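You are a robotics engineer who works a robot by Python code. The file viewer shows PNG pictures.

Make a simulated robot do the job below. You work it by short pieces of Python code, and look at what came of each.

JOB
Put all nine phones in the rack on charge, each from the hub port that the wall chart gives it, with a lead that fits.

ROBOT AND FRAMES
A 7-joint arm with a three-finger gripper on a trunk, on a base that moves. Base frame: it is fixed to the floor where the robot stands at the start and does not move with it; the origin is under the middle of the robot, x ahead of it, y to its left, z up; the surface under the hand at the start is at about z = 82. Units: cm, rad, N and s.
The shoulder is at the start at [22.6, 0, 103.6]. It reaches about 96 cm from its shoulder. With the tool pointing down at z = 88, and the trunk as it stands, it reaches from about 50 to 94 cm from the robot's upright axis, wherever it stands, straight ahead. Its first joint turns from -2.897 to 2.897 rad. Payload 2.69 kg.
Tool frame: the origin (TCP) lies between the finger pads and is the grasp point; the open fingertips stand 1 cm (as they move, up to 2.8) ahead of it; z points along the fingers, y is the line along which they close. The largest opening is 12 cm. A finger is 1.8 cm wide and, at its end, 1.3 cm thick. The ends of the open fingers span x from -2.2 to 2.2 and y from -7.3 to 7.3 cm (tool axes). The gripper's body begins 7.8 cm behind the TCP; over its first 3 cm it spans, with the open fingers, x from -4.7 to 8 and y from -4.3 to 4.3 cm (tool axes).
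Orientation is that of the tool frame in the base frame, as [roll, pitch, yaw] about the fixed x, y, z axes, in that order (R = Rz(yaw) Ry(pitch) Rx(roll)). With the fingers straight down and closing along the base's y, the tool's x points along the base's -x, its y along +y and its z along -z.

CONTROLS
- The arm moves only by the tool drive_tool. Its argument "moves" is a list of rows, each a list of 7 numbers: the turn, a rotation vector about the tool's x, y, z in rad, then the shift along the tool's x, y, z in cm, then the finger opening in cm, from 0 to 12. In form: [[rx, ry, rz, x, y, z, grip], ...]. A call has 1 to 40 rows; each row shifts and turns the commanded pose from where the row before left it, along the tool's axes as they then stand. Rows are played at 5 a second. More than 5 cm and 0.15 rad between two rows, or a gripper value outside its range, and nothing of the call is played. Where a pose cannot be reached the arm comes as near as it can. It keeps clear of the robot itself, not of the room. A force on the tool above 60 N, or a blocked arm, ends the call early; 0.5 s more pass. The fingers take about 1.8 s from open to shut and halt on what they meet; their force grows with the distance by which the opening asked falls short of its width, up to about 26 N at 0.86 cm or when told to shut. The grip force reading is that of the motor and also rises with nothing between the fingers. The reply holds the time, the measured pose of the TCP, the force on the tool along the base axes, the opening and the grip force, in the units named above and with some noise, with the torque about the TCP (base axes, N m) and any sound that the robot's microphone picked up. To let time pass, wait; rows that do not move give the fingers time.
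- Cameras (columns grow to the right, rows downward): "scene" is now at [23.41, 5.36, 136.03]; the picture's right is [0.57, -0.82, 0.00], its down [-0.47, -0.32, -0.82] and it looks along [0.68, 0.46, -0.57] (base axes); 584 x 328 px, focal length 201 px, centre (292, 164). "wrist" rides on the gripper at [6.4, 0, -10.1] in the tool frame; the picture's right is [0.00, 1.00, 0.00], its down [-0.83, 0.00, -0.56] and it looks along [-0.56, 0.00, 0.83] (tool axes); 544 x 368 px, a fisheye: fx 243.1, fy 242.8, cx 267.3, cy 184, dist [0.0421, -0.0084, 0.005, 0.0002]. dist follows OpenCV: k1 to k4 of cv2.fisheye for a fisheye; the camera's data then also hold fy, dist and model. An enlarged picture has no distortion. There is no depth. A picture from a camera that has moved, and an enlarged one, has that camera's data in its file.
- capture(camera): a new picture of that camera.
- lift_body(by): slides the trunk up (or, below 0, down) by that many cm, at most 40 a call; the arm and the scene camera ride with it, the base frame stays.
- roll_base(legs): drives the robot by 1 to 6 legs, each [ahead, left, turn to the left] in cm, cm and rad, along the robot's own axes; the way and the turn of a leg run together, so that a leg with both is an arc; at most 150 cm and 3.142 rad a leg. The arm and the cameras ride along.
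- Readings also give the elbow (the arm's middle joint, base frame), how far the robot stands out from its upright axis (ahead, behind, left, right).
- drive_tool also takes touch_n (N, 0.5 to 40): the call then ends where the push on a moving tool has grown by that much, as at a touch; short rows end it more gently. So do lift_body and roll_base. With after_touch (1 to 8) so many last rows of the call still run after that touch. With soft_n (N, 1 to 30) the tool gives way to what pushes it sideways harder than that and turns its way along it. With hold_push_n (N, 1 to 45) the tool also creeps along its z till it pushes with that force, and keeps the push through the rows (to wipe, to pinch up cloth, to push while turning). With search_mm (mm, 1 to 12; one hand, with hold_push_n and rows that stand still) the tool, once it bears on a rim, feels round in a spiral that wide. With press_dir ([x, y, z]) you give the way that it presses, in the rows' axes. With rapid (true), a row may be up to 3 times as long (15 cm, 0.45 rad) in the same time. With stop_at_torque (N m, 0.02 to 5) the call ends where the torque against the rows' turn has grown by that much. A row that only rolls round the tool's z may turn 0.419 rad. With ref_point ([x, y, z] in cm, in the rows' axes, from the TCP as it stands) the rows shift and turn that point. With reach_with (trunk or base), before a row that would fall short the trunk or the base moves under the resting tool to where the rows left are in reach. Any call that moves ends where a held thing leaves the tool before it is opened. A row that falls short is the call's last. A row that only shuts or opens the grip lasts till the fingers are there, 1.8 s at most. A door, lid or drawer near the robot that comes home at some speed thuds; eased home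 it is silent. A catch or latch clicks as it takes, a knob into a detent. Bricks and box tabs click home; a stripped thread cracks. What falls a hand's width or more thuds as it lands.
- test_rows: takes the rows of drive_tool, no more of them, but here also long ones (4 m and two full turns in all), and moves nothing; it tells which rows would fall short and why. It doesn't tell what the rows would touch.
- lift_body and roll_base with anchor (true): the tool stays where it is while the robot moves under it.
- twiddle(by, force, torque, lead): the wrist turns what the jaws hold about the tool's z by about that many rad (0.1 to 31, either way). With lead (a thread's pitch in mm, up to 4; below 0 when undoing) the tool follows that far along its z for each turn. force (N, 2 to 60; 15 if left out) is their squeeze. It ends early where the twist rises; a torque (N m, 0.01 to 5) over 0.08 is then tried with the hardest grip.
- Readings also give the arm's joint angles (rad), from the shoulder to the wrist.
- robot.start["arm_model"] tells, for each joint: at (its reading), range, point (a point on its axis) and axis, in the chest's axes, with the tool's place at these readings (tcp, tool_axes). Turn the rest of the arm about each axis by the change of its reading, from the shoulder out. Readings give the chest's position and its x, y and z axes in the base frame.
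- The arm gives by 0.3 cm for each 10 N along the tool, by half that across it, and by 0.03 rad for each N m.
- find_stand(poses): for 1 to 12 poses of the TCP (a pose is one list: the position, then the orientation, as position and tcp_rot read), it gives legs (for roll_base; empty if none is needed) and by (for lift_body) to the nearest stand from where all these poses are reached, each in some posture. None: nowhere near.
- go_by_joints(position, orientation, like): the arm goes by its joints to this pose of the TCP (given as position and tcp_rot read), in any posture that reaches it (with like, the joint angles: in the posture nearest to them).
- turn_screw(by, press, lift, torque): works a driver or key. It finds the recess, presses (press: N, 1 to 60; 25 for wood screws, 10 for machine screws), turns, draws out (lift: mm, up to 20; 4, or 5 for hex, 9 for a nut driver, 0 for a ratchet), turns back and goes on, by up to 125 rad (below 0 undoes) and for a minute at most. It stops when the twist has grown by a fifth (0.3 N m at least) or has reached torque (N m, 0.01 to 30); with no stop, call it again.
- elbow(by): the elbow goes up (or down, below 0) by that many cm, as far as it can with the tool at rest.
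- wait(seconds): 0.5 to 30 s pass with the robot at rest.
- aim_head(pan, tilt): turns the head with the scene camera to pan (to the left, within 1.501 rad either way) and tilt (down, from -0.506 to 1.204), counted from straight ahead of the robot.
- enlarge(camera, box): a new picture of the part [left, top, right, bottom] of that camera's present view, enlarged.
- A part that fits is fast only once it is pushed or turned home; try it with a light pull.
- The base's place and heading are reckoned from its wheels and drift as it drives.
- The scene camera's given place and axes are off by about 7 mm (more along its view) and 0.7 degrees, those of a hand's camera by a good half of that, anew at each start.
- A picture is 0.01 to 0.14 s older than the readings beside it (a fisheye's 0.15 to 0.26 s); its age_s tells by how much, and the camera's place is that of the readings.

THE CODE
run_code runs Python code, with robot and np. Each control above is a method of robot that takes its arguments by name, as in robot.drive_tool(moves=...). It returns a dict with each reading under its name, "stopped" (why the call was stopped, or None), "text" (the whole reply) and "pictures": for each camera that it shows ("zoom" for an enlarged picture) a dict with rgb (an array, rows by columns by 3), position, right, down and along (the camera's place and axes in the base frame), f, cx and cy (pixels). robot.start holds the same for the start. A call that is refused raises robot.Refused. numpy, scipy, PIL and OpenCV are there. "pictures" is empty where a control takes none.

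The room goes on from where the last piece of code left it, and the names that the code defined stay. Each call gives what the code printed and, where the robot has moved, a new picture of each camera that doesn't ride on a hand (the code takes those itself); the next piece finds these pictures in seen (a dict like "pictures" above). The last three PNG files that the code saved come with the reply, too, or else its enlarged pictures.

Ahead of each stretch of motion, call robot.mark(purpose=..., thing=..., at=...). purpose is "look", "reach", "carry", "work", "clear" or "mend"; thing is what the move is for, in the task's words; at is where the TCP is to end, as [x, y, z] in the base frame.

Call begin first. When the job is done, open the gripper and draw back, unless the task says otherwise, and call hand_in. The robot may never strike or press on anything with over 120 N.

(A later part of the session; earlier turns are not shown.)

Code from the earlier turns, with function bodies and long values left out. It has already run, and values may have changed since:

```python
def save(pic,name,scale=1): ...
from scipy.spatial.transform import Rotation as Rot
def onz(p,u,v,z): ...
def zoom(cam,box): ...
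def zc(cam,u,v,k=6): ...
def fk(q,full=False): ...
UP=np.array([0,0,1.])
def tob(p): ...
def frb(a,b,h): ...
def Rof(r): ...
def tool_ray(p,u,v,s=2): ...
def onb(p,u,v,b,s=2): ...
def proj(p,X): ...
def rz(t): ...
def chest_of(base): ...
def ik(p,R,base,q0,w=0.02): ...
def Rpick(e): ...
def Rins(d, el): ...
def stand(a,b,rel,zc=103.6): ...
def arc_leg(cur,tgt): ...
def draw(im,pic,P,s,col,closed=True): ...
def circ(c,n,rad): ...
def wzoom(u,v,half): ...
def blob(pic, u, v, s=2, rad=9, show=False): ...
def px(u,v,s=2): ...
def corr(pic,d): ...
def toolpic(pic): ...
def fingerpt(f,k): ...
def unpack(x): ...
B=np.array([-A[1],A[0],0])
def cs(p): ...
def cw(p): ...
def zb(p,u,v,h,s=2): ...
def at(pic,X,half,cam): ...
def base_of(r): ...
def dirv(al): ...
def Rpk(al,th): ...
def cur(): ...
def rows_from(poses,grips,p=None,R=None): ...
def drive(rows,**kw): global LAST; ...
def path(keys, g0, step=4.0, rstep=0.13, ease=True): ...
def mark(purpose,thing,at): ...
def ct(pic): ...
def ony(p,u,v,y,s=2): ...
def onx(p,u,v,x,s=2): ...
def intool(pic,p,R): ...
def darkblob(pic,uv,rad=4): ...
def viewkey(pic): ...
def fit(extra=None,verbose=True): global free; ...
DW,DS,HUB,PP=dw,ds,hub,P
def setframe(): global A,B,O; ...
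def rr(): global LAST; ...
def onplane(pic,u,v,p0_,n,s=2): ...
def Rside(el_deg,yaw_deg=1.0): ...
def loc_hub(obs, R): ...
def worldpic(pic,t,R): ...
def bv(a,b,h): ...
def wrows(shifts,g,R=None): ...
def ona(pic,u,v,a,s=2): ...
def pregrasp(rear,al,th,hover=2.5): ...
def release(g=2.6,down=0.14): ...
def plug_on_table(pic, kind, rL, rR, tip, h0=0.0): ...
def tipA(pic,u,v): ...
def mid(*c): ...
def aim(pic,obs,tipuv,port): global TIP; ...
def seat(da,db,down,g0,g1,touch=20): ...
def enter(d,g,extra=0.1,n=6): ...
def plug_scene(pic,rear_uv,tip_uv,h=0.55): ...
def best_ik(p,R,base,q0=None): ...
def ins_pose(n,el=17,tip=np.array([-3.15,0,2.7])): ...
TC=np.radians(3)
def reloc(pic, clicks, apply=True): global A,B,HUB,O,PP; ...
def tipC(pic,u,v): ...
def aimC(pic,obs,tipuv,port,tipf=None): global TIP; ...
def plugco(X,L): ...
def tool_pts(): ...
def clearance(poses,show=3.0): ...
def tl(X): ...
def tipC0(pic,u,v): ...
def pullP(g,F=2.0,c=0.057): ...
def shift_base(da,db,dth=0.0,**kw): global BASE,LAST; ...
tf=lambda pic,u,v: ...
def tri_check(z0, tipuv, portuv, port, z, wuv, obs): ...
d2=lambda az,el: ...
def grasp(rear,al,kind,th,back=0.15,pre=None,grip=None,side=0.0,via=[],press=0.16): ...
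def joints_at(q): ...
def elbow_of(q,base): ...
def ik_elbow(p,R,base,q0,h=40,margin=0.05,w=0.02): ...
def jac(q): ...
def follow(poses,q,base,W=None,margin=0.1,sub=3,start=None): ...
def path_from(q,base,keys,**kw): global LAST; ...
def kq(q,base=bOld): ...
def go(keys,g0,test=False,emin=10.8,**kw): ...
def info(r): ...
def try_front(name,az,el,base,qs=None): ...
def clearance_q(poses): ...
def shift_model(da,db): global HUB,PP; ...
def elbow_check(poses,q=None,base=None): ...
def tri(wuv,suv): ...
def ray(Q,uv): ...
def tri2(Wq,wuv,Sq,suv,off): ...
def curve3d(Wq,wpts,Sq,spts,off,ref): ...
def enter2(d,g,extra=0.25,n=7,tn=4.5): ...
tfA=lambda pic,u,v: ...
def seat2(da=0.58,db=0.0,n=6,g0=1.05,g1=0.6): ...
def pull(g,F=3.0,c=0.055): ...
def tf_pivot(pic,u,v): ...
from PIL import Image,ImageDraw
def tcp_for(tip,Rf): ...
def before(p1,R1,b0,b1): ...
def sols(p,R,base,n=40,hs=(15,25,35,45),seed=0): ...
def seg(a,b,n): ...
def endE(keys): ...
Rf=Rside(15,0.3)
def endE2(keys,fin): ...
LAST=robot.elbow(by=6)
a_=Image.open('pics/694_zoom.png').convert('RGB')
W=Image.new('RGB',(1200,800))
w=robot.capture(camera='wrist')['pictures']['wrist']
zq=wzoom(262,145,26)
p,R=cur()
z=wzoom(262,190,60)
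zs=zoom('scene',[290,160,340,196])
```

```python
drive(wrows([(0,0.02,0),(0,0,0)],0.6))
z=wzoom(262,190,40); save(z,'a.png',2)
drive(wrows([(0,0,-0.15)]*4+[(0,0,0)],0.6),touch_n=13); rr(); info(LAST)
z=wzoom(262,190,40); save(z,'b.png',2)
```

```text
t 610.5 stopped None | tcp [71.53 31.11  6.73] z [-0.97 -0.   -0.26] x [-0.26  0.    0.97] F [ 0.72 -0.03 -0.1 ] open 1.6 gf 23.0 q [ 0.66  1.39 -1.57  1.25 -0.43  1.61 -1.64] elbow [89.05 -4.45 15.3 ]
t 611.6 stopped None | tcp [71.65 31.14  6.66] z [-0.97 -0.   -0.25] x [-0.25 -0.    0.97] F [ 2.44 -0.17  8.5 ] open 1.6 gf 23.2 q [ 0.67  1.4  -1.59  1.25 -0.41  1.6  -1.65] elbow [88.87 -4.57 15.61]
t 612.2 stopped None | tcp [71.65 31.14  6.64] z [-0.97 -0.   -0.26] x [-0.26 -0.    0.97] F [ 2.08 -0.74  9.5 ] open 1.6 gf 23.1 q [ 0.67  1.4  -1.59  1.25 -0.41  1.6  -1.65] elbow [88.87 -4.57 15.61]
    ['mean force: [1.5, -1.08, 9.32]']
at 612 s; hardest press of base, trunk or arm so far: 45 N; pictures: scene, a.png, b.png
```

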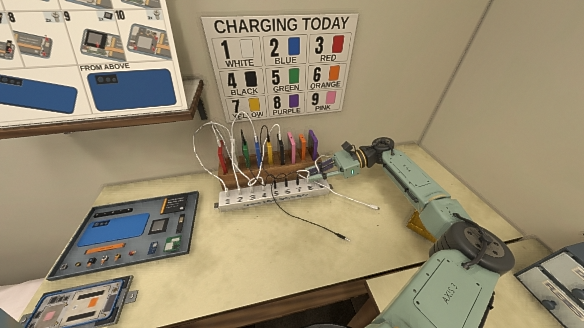

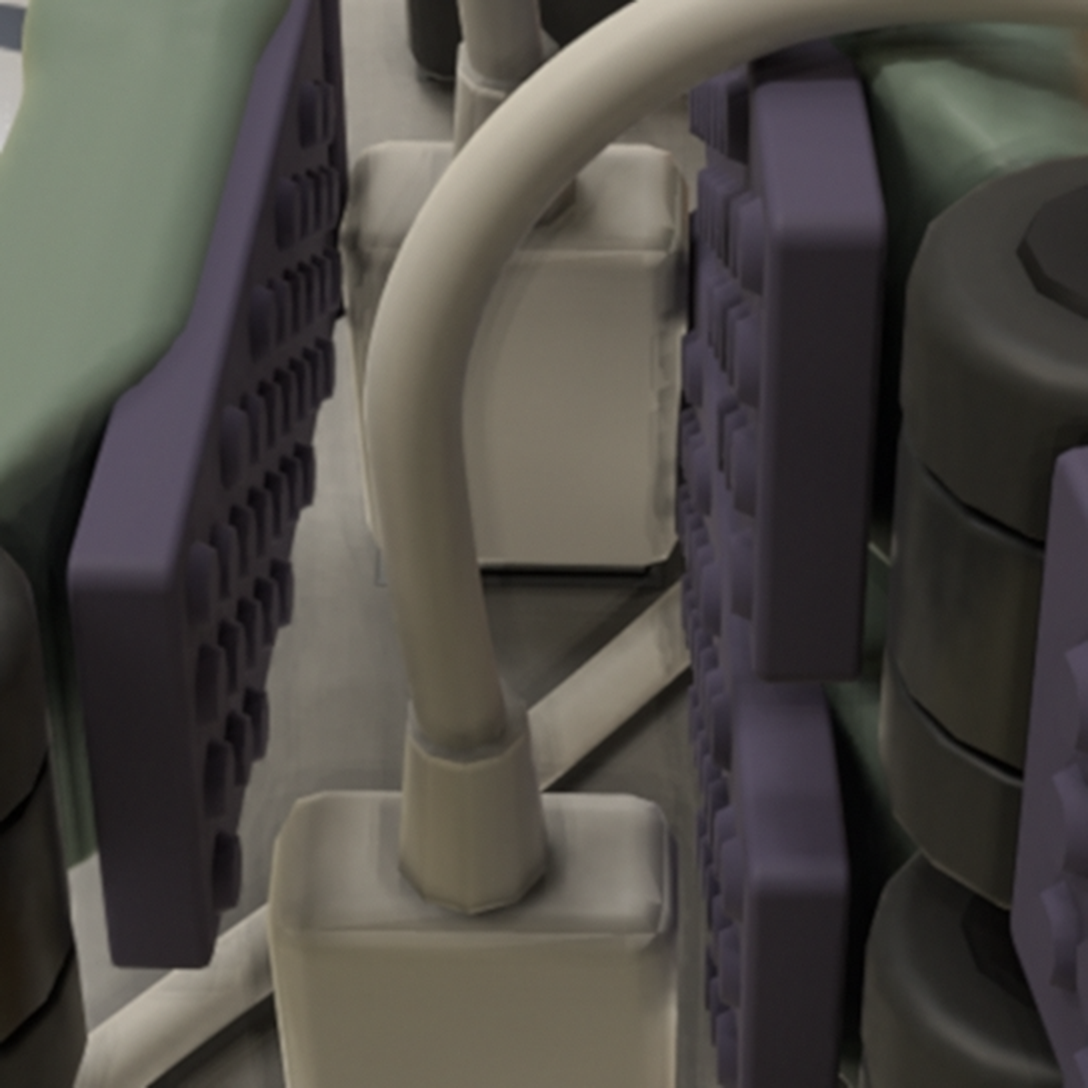

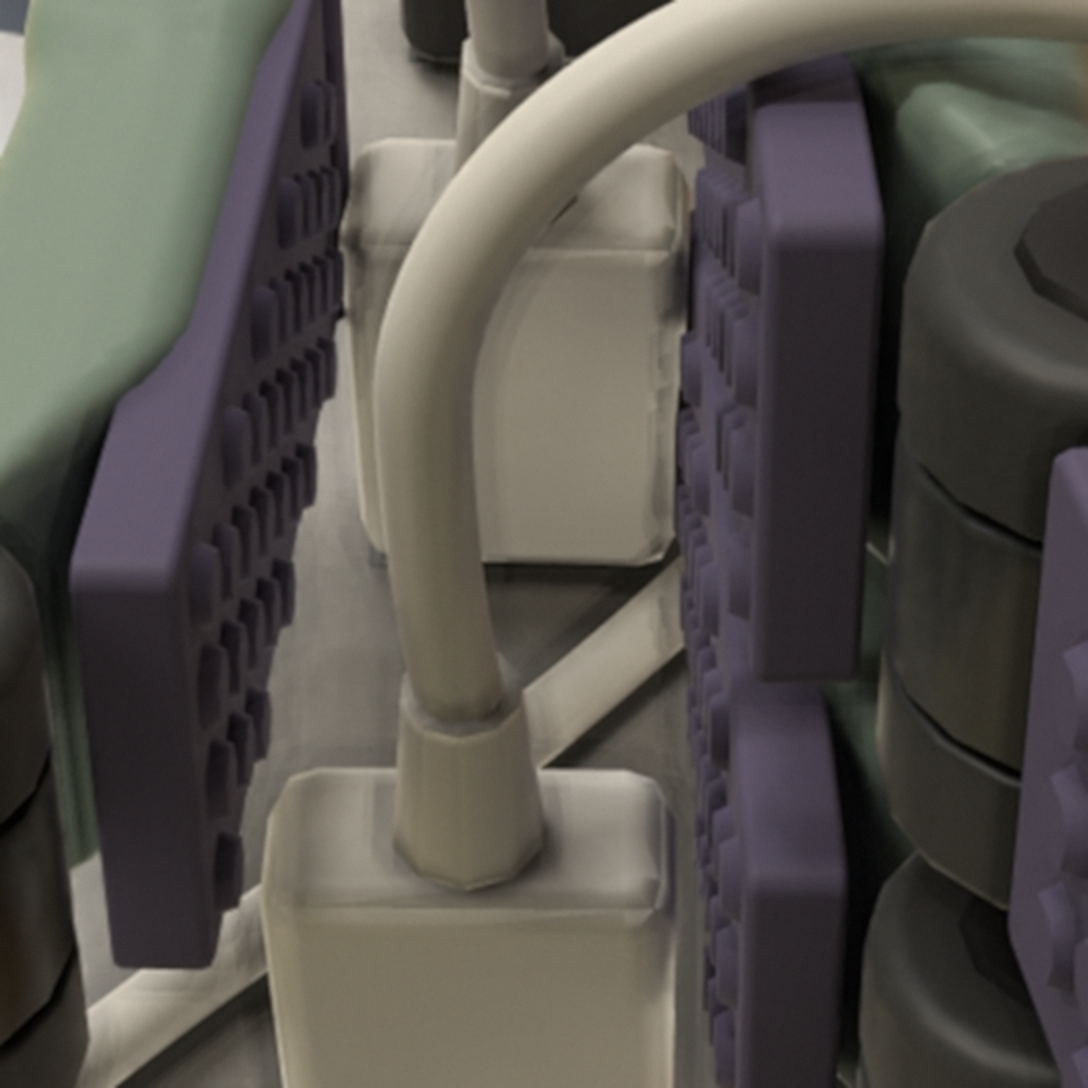

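```python
p,R=cur(); mark('clear','the plugs in ports 8 and 9',p+bv(7,0,1))
drive(wrows([(0,0,0.35)],0.6)+wrows([(0,0,0.1),(0.8,-0.05,0.05)],2.6))
p,R=cur()
mark('reach',"small plug of port 9's lead",frb(97,37,3))
keys=[(p+bv(4.0,-0.05,0.15),Rf,2.6),(p+bv(8.0,-0.2,1.5),Rside(24),2.4),(frb(88,32,11),d2(180,55),2.0),(frb(93,34,12),d2(180,72),1.8)]
go(keys,2.6,step=3.0,rstep=0.13,emin=14); rr()
zs=zoom('scene',[310,125,440,200]); save(zs,'a.png',2)
w=robot.capture(camera='wrist')['pictures']['wrist']; save(w,'c.png',2)
```

```text
t 613.2 stopped None | tcp [72.36 31.02  6.7 ] z [-0.97 -0.   -0.26] x [-0.26  0.    0.97] F [-0.26  0.43 -0.1 ] open 2.59 gf 0.0 q [ 0.67  1.41 -1.58  1.23 -0.42  1.62 -1.65] elbow [89.41 -4.78 15.79]
clearance {'rack': (2.1, 0), 'hub': (0.5, 0)} of 11
 elbow min h 15.8 (row 0) max a 89 end [85.59  1.12 30.89] q [ 0.47  1.85 -1.76  0.8  -0.94  1.73 -1.86] min limit gap [2.21 0.31 0.81 0.77 1.92 0.22 1.14] err 0.01
 elbow min h 15.8 (row 0) max a 89 end [85.59  1.12 30.89] q [ 0.47  1.85 -1.76  0.8  -0.94  1.73 -1.86] min limit gap [2.21 0.31 0.81 0.77 1.92 0.22 1.14] err 0.01
11 rows; test: every row is in reach
t 616.2 stopped None | tcp [93.22 34.12 11.98] z [-0.31 -0.   -0.95] x [-0.95  0.01  0.31] F [-0.07 -0.27  0.1 ] open 1.76 gf 0.1 q [ 0.47  1.84 -1.75  0.79 -0.96  1.74 -1.86] elbow [85.68  1.23 31.04]
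at 617 s; hardest press of base, trunk or arm so far: 45 N; pictures: scene, a.png, c.png
```

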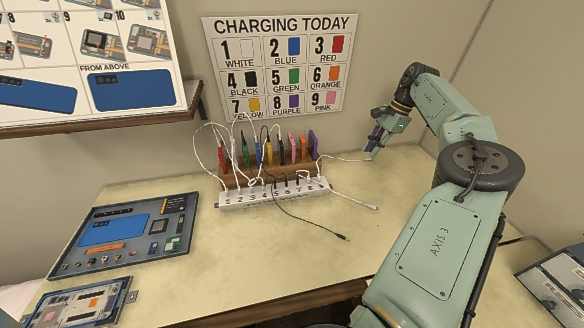

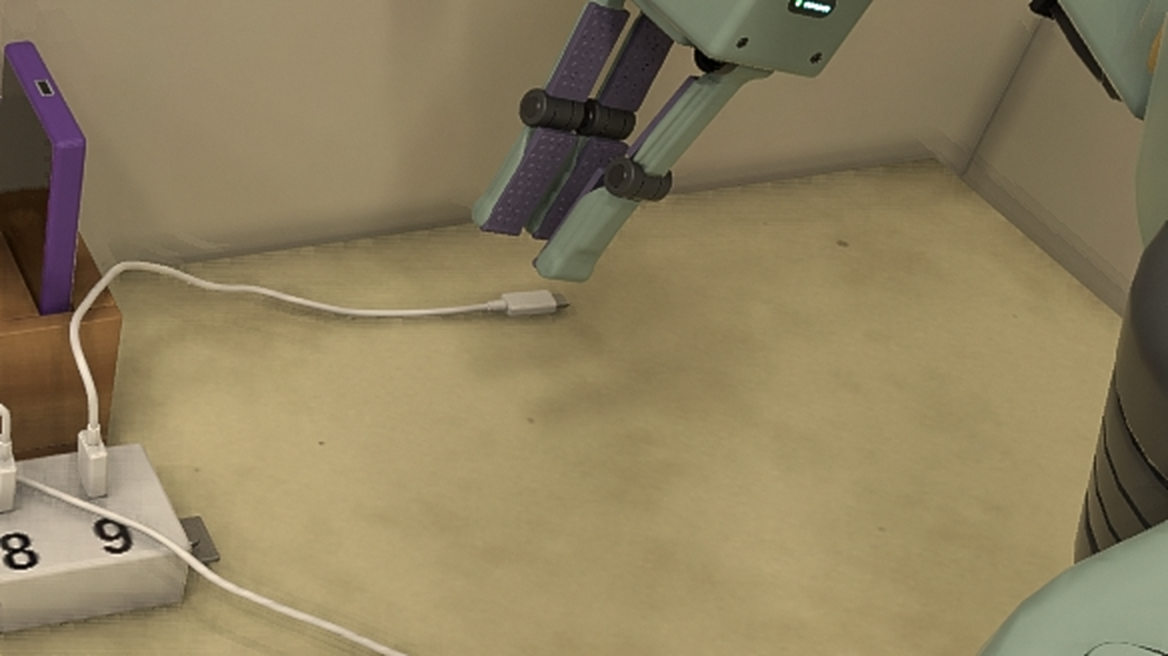

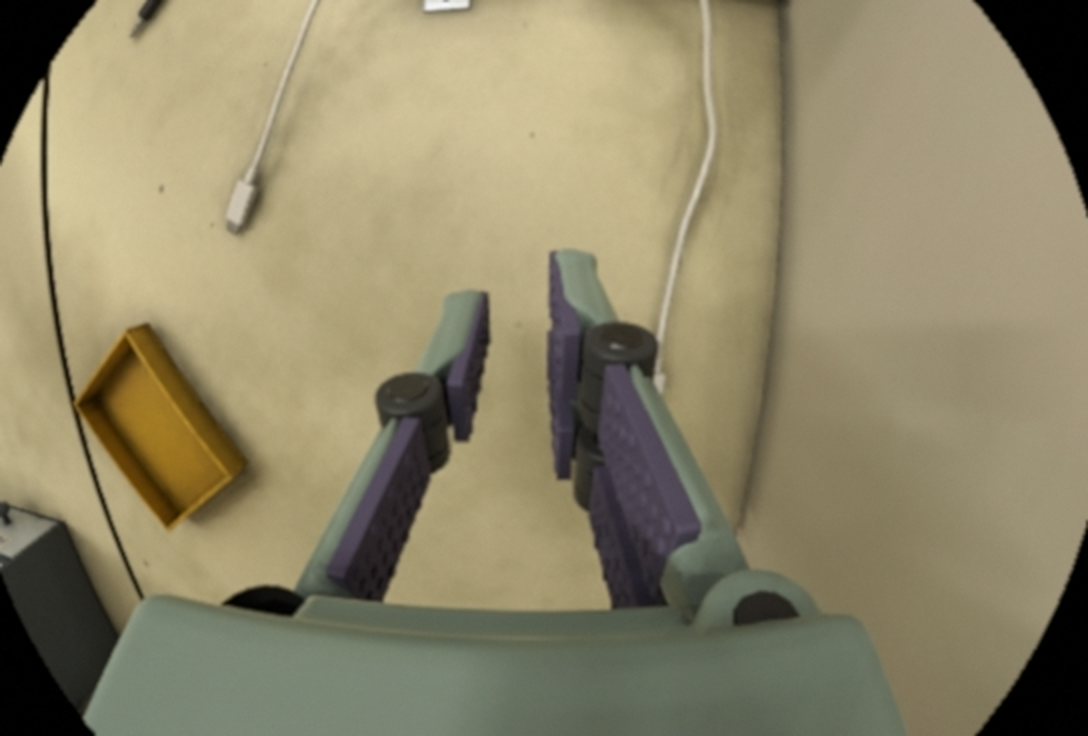

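```python
zs=zoom('scene',[358,151,380,166]); save(zs,'a.png',2)
```

```text
at 617 s; hardest press of base, trunk or arm so far: 45 N; pictures: a.png
```

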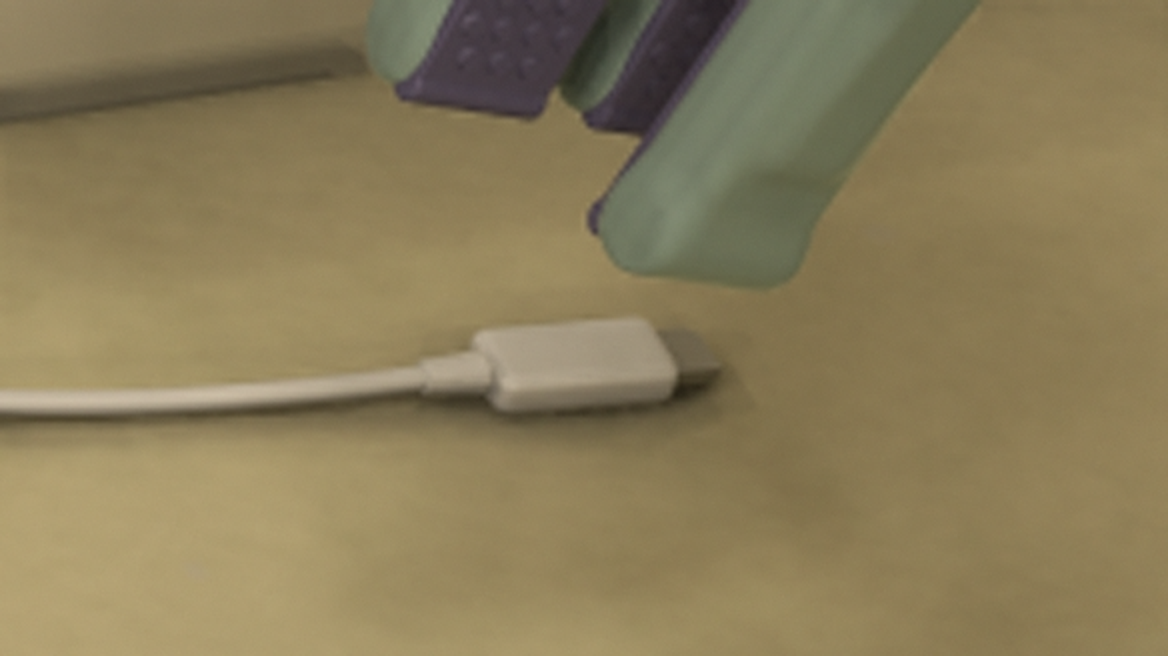

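```python
rear9,al9=plug_scene(zs,(492,350),(705,348),0.6)
pg,Rg=pregrasp(rear9,al9,TC,2.5)
keys=[(pg+bv(-0.7,-1.0,2.5),d2(np.degrees(al9)+180,88),1.8),(pg,Rg,1.8)]
rows=go(keys,1.8,step=3.0,rstep=0.13,test=True)
pg0,_=pregrasp(rear9,al9,TC,-0.3)
print(ik_elbow(pg0,Rg,base_of(LAST),np.array(LAST['joint angles']),h=26))
Rf=Rside(17,0.3); print(ik_elbow(PP['pink']-Rf@np.array([-2.95,0,2.55]),Rf,base_of(LAST),np.array(LAST['joint angles']),h=26),ik_elbow(PP['purple']-Rf@np.array([-2.95,0,2.55]),Rf,base_of(LAST),np.array(LAST['joint angles']),h=26))
```

```text
rear [96.7  40.66  0.6 ] tip [99.49 40.27  0.45] len 2.81 az -8.1
clearance {'wall': (1.5, 5), 'table': (2.5, 5)} of 6
 elbow min h 28.5 (row 5) max a 85 end [81.29  7.48 28.48] q [ 0.25  1.79 -1.93  0.64 -1.2   1.53 -1.73] min limit gap [2.43 0.33 0.63 0.59 1.66 0.28 1.14] err 0.01
 elbow min h 28.5 (row 5) max a 85 end [81.29  7.48 28.48] q [ 0.25  1.79 -1.93  0.64 -1.2   1.53 -1.73] min limit gap [2.43 0.33 0.63 0.59 1.66 0.28 1.14] err 0.01
6 rows; test: every row is in reach
(array([ 0.28,  1.71, -1.79,  0.66, -1.37,  1.54, -1.7 ]), np.float64(3.3700821444843636e-08), array([82.12,  7.14, 26.01]))
(array([ 0.38,  1.7 , -1.67,  0.98, -0.14,  1.61, -1.59]), np.float64(5.567066294167997e-08), array([84.35,  4.49, 25.99])) (array([ 0.26,  1.71, -1.83,  0.58, -0.03,  1.89, -1.7 ]), np.float64(2.4664226520219937e-07), array([81.75,  7.55, 25.97]))
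at 617 s; hardest press of base, trunk or arm so far: 45 N; pictures: scene
```

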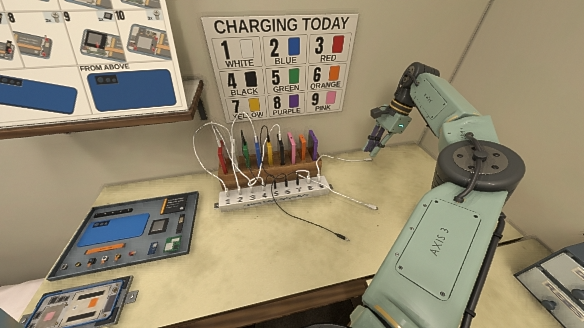

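```python
Rpk0=Rpk
ROLL=[0.0]
def Rpk(al,th): return Rpk0(al,th)@Rot.from_rotvec([ROLL[0],0,0]).as_matrix()
T1=np.radians(1.0)
for s in (1,-1):
    ROLL[0]=s*np.radians(3); Rg=Rpk(al9,T1); print(s,(-20*Rg[:,2])@B)
    if (-20*Rg[:,2])@B<0: break
pg,Rg=pregrasp(rear9,al9,T1,2.5)
keys=[(pg+bv(-0.7,-1.0,2.5),Rg@Rot.from_rotvec([0,-0.05,0]).as_matrix(),1.8),(pg,Rg,1.8)]
mark('reach',"small plug of port 9's lead",pg-2.5*UP)
rows=go(keys,1.8,step=2.5,rstep=0.11,test=True)
drive(rows,touch_n=6); rr()
z=wzoom(262,160,45); save(z,'b.png',2)
zs=zoom('scene',[350,50,470,170]); save(zs,'a.png',2)
```

```text
1 1.0852760251570843
-1 -0.9874477839458732
clearance {'wall': (2.2, 6), 'table': (2.4, 6)} of 7
 elbow min h 28.9 (row 6) max a 85 end [82.84  5.65 28.88] q [ 0.32  1.8  -1.9   0.73 -1.18  1.48 -1.71] min limit gap [2.41 0.3  0.67 0.7  1.67 0.29 1.15] err 0.01
 elbow min h 28.8 (row 6) max a 85 end [82.88  5.63 28.77] q [ 0.33  1.8  -1.89  0.73 -1.2   1.48 -1.71] min limit gap [2.41 0.3  0.68 0.7  1.66 0.29 1.15] err 0.01
7 rows; test: every row is in reach
t 621.2 stopped None | tcp [96.16 40.48  5.21] z [ 0.02  0.05 -1.  ] x [-0.99  0.14 -0.02] F [-0.45  0.55  0.4 ] open 1.76 gf 0.0 q [ 0.33  1.8  -1.89  0.75 -1.2   1.47 -1.7 ] elbow [83.34  5.47 28.76]
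at 622 s; hardest press of base, trunk or arm so far: 45 N; pictures: scene, b.png, a.png
```

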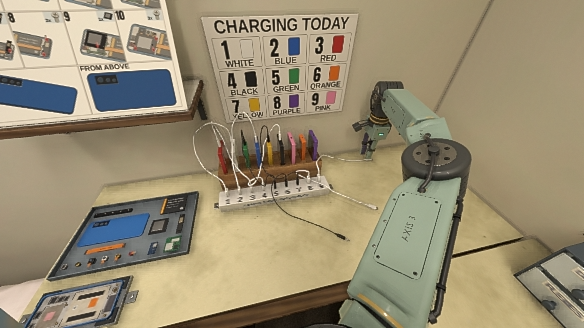

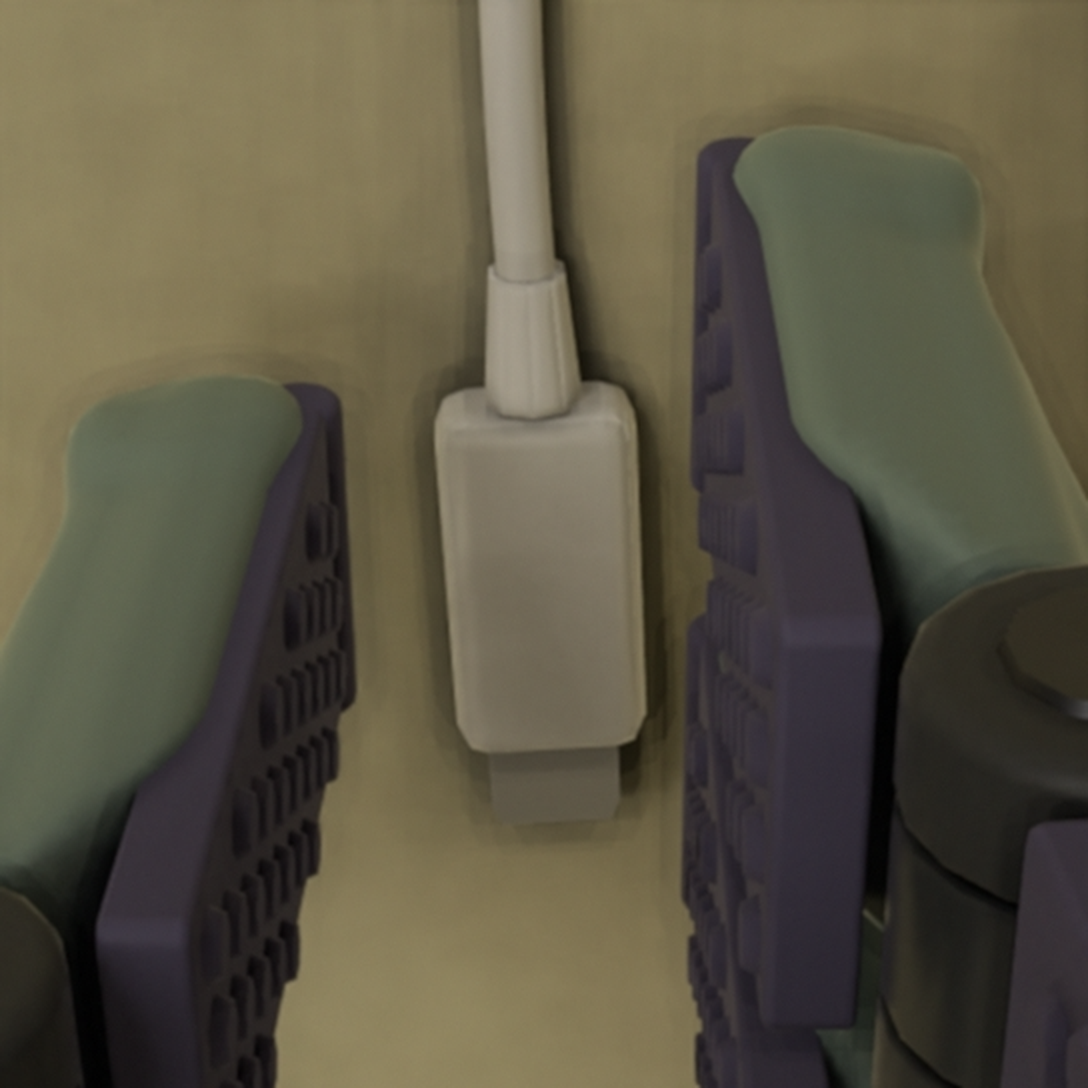

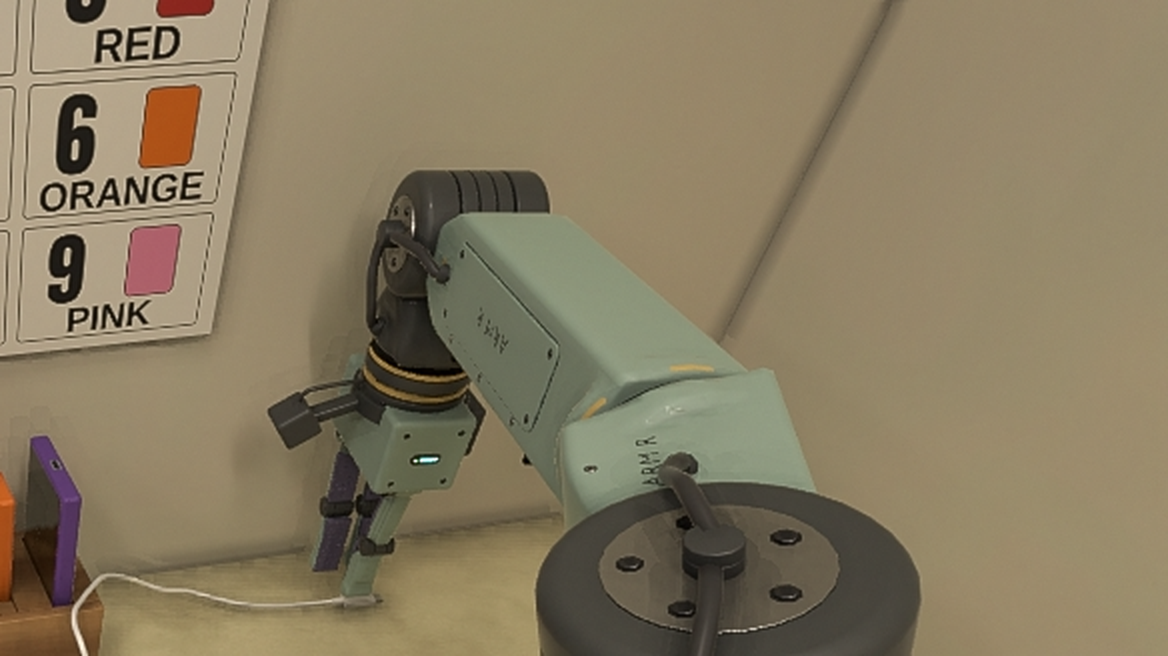

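```python
rearW,alW=plug_on_table(z,'C',(434,432),(638,425),(556,821))
GC=0.65
r=grasp(rearW,alW,'C',T1,back=0.1,pre=1.8,grip=GC,press=0.18); info(LAST)
ROLL[0]=0.0
z=wzoom(262,180,50); save(z,'b.png',2)
```

```text
width 1.18 length 2.93 rear [96.5 40.7  0. ] azimuth -6.0 in tool [-0.2   0.    5.25]
t 625.0 stopped None | tcp [96.47 40.63  2.94] z [ 0.02  0.06 -1.  ] x [-0.99  0.1  -0.02] F [0.22 1.18 2.3 ] open 1.19 gf 15.1 q [ 0.34  1.77 -1.89  0.76 -1.21  1.44 -1.73] elbow [83.41  5.45 27.68]
    ['mean force: [0.5, 0.22, 2.21]', 'a touch in row 7; it went on from row 12']
t 625.5 stopped None | tcp [96.46 40.62  2.94] z [ 0.02  0.06 -1.  ] x [-0.99  0.1  -0.02] F [0.26 0.74 3.2 ] open 1.19 gf 15.7 q [ 0.34  1.77 -1.89  0.76 -1.21  1.44 -1.73] elbow [83.41  5.45 27.68]
    ['mean force: [0.98, 0.42, 2.36]']
at 626 s; hardest press of base, trunk or arm so far: 45 N; pictures: scene, b.png
```

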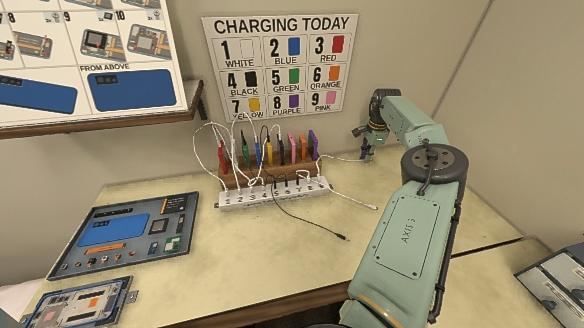

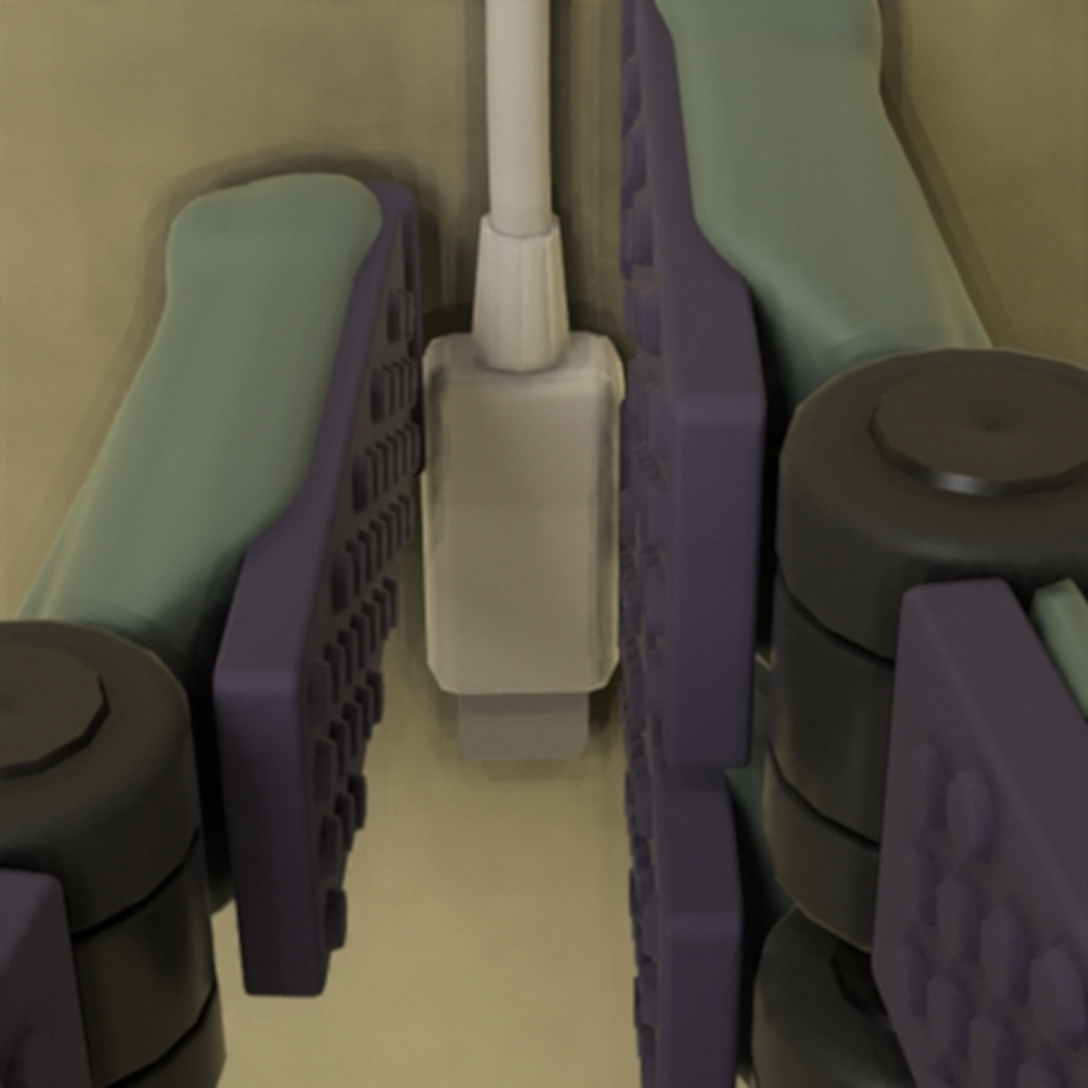

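```python
TIP=onz(ct(z),*px(523,758),2.52)+np.array([0,0,0.07]); print(TIP)
p,R=cur(); Rf=Rside(12,0.3)
hov=PP['pink']+1.3*UP-Rf@TIP; print(tob(hov))
keys=[(p+bv(-0.8,-1.0,3.5),d2(172,84),GC),(frb(89,32.5,17),d2(168,56),GC),(frb(79,29.5,25),d2(170,28),GC),(frb(69.5,33,24),d2(177,14),GC),(hov+bv(0.3,-2.2,0.8),Rf,GC),(hov,Rf,GC)]
rows=go(keys,GC,step=2.2,rstep=0.08,test=True)
```

```text
[-2.94 -0.03  2.59]
[67.48 40.41 20.46]
clearance {'wall': (2.1, 25), 'phones': (1.9, 25), 'table': (1.1, 0)} of 26
 elbow min h 21.6 (row 25) max a 90 end [84.37  4.84 21.56] q [ 0.37  1.55 -1.41  0.95 -0.31  1.66 -1.47] min limit gap [2.09 0.34 0.69 0.54 1.68 0.24 1.2 ] err 0.01
 elbow min h 21.6 (row 25) max a 90 end [84.37  4.84 21.56] q [ 0.37  1.55 -1.41  0.95 -0.31  1.66 -1.47] min limit gap [2.09 0.34 0.69 0.54 1.68 0.24 1.2 ] err 0.01
26 rows; test: every row is in reach
at 626 s; hardest press of base, trunk or arm so far: 45 N; pictures: scene
```

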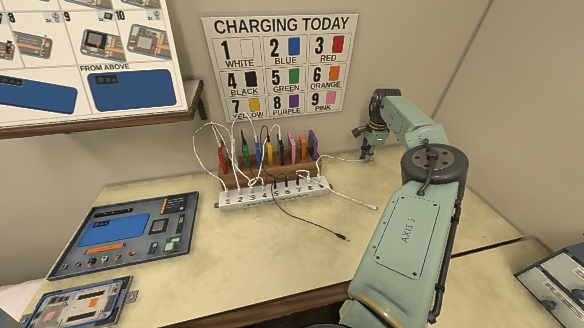

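```python
mark('carry',"small plug of port 9's lead to the pink phone",hov)
keys=[(p+bv(-0.8,-1.0,3.5),d2(172,84),GC),(frb(89,32.5,17),d2(168,56),GC),(frb(79,29.5,25),d2(170,28),GC),(frb(70.5,32,24.3),d2(176,15),GC),(frb(68.2,35.5,22.3),Rf,GC)]
go(keys,GC,step=2.2,rstep=0.08,emin=16); rr()
zs=zoom('scene',[245,100,365,205]); save(zs,'a.png',2)
w=robot.capture(camera='wrist')['pictures']['wrist']; save(w,'c.png',2)
```

```text
clearance {'wall': (2.4, 0), 'table': (1.1, 0)} of 23
 elbow min h 21.8 (row 22) max a 90 end [87.63 -0.21 21.8 ] q [ 0.54  1.55 -1.39  1.18 -0.29  1.6  -1.41] min limit gap [2.1  0.34 0.69 0.54 1.68 0.24 1.2 ] err 0.01
 elbow min h 21.8 (row 22) max a 90 end [87.63 -0.21 21.8 ] q [ 0.54  1.55 -1.39  1.18 -0.29  1.6  -1.41] min limit gap [2.1  0.34 0.69 0.54 1.68 0.24 1.2 ] err 0.01
23 rows; test: every row is in reach
t 630.6 stopped None | tcp [68.26 35.67 22.32] z [-0.98  0.01 -0.21] x [-0.21  0.01  0.98] F [ 0.27 -0.07 -0.1 ] open 1.19 gf 15.3 q [ 0.53  1.55 -1.38  1.18 -0.3   1.6  -1.4 ] elbow [87.58 -0.21 21.62]
at 631 s; hardest press of base, trunk or arm so far: 45 N; pictures: scene, a.png, c.png
```

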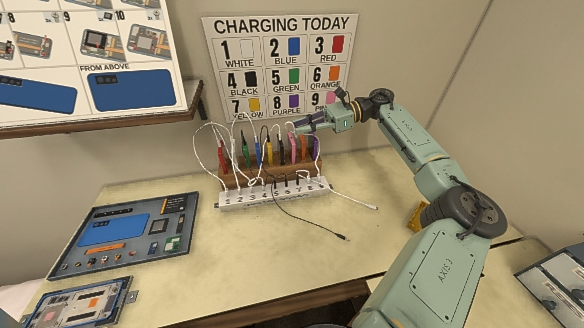

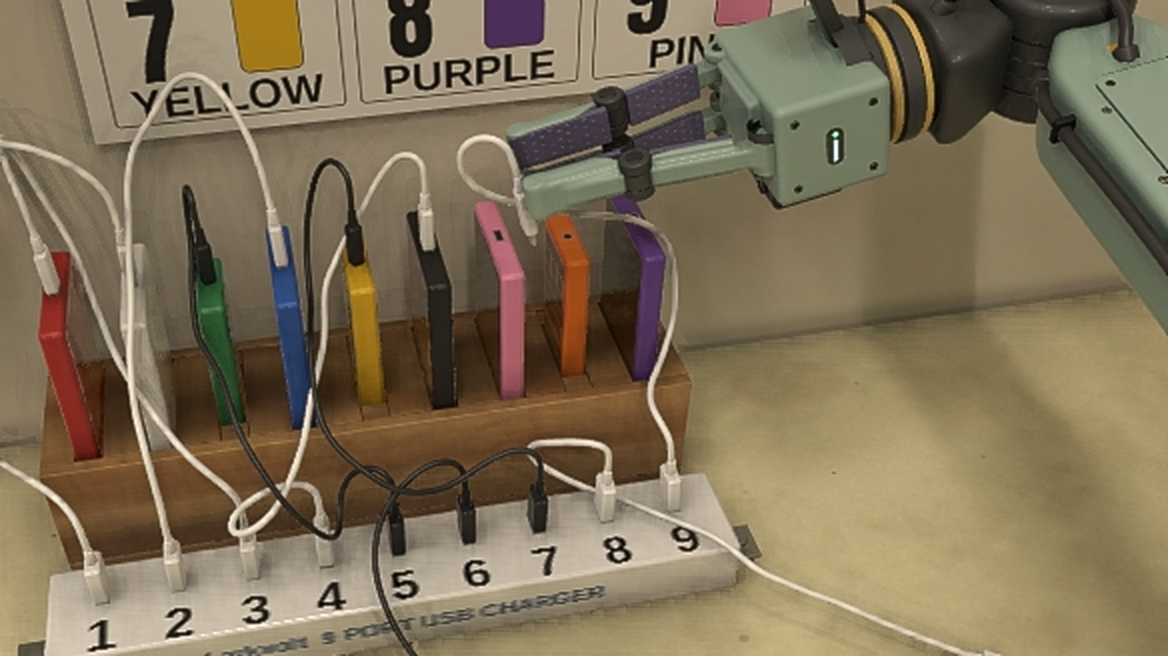

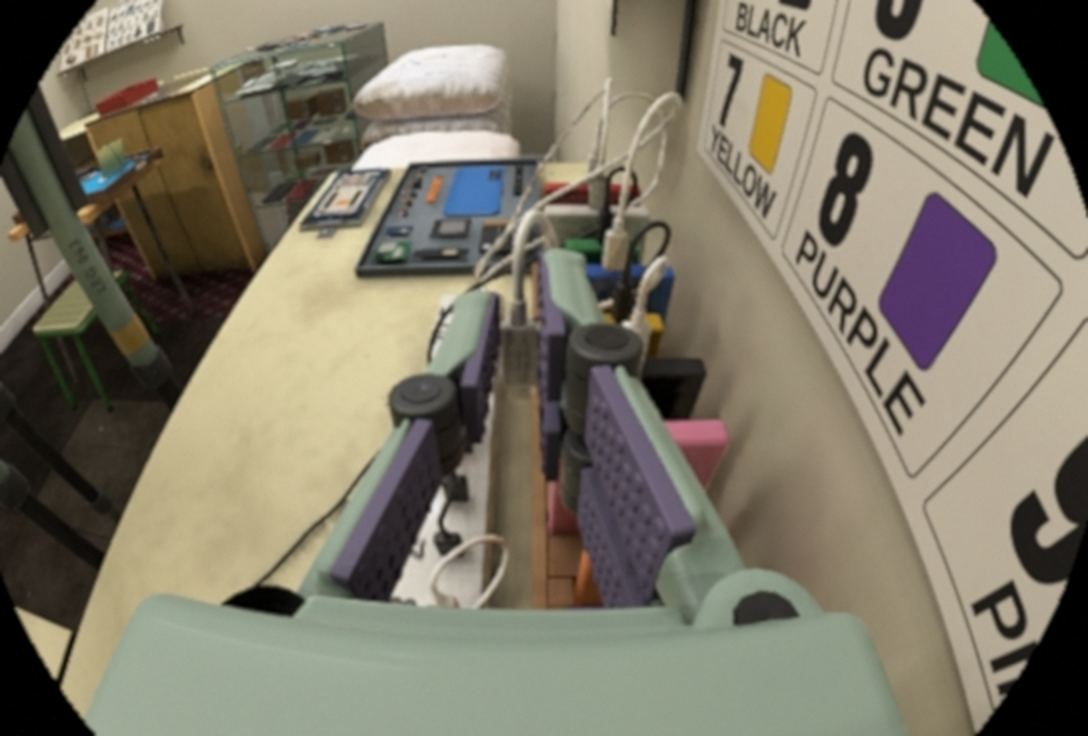

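```python
mark('mend',"port 9's lead off the purple phone",frb(66,21.5,27))
keys=[(frb(67.8,30,25),Rside(16,0.3),GC),(frb(66,21.5,27),Rside(22,-8),GC)]
go(keys,GC,step=2.0,rstep=0.08,emin=16); rr()
zs=zoom('scene',[235,90,375,215]); save(zs,'a.png',2)
w=robot.capture(camera='wrist')['pictures']['wrist']; save(w,'c.png',2)
```

```text
clearance {} of 10
 elbow min h 21.9 (row 0) max a 91 end [ 90.95 -10.09  25.89] q [ 0.82  1.66 -1.29  1.64 -0.28  1.62 -1.3 ] min limit gap [2.04 0.51 1.19 0.93 2.56 0.39 1.61] err 0.00
 elbow min h 21.9 (row 0) max a 91 end [ 90.95 -10.09  25.89] q [ 0.82  1.66 -1.29  1.64 -0.28  1.62 -1.3 ] min limit gap [2.04 0.51 1.19 0.93 2.56 0.39 1.61] err 0.00
10 rows; test: every row is in reach
t 633.3 stopped None | tcp [65.91 21.34 26.91] z [-0.92 -0.14 -0.38] x [-0.37 -0.05  0.93] F [ 0.36 -0.6   0.1 ] open 1.19 gf 15.6 q [ 0.82  1.67 -1.31  1.64 -0.27  1.62 -1.31] elbow [90.49 -9.98 26.04]
at 634 s; hardest press of base, trunk or arm so far: 45 N; pictures: scene, a.png, c.png
```

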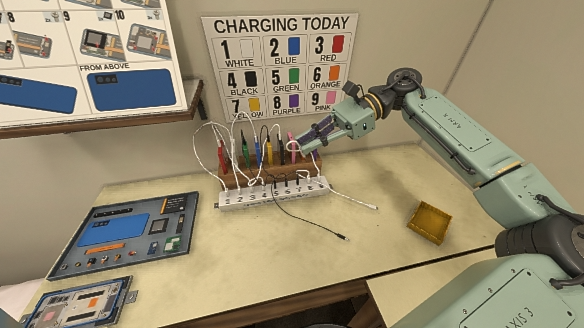

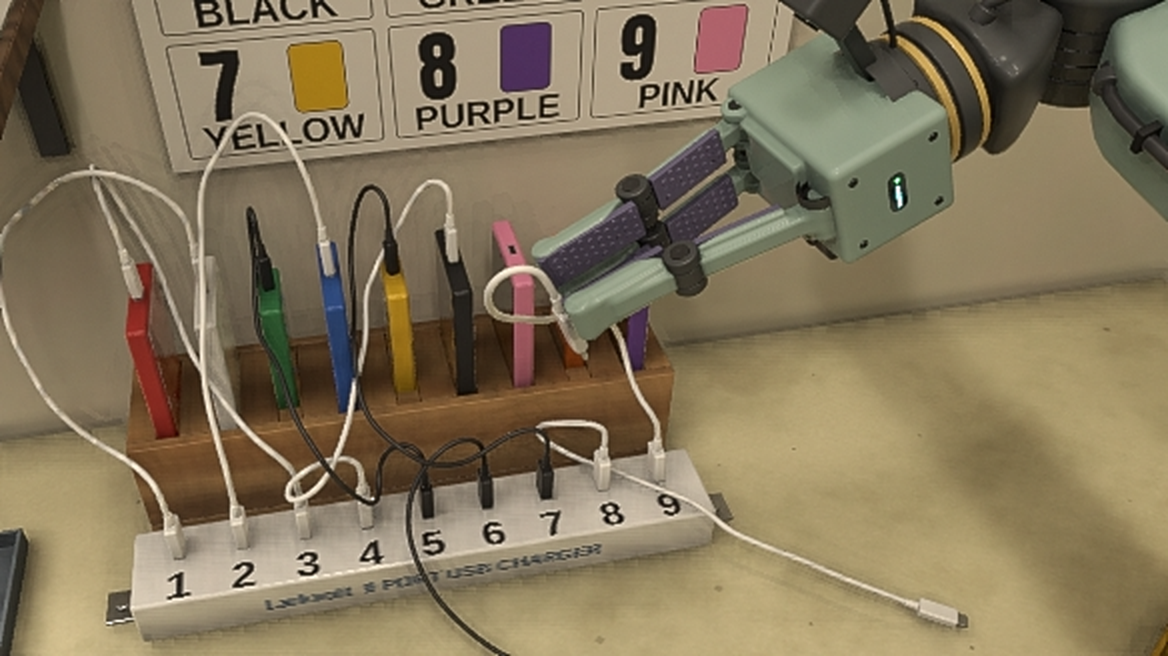

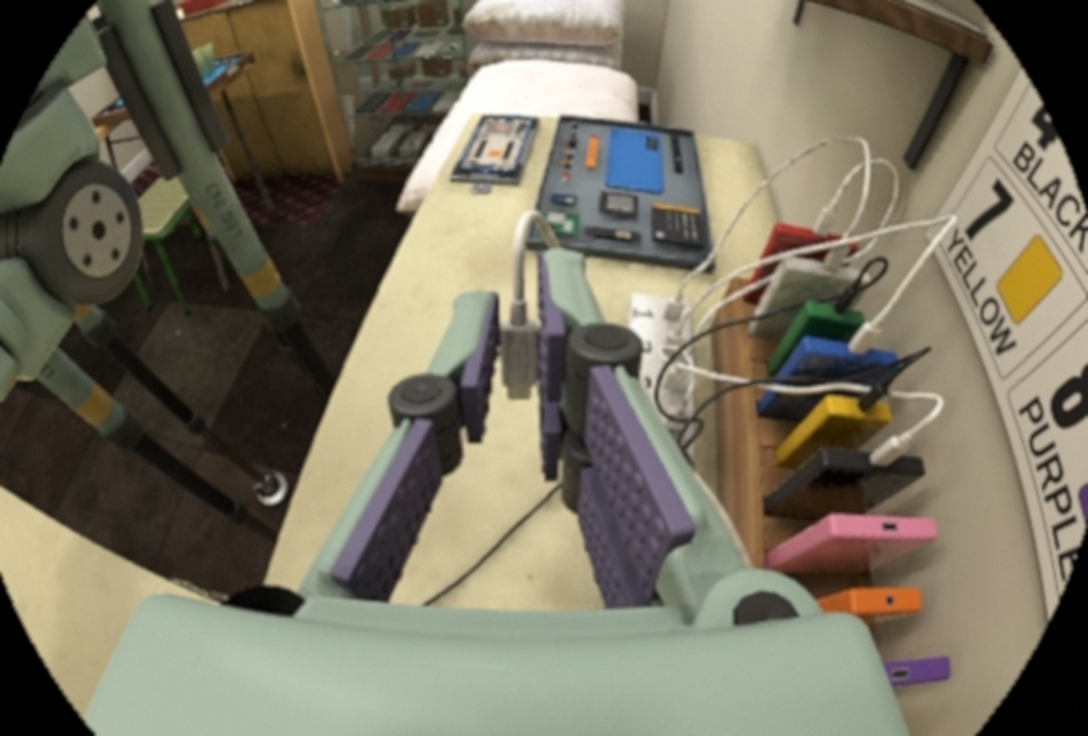

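```python
keys=[(frb(72,28.5,32.5),Rside(22,2),GC),(frb(74.5,35,35),Rside(20,6),GC)]
mark('mend',"open the curl of port 9's lead",frb(74.5,35,35))
go(keys,GC,step=2.0,rstep=0.08,emin=16); rr()
zs=zoom('scene',[245,60,395,205]); save(zs,'a.png',2)
w=robot.capture(camera='wrist')['pictures']['wrist']; save(w,'c.png',2)
```

```text
clearance {} of 12
 elbow min h 26.5 (row 0) max a 91 end [86.09  0.22 30.97] q [ 0.51  1.8  -1.32  0.9  -0.27  1.78 -1.28] min limit gap [2.04 0.36 1.25 0.87 2.6  0.23 1.7 ] err 0.01
 elbow min h 26.5 (row 0) max a 91 end [86.09  0.22 30.97] q [ 0.51  1.8  -1.32  0.9  -0.27  1.78 -1.28] min limit gap [2.04 0.36 1.25 0.87 2.6  0.23 1.7 ] err 0.01
12 rows; test: every row is in reach
t 636.5 stopped None | tcp [74.51 34.85 35.11] z [-0.93  0.1  -0.34] x [-0.34  0.03  0.94] F [-0.14  0.62  0.9 ] open 1.19 gf 15.1 q [ 0.5   1.8  -1.31  0.9  -0.27  1.78 -1.27] elbow [86.28  0.16 30.52]
at 637 s; hardest press of base, trunk or arm so far: 45 N; pictures: scene, a.png, c.png
```

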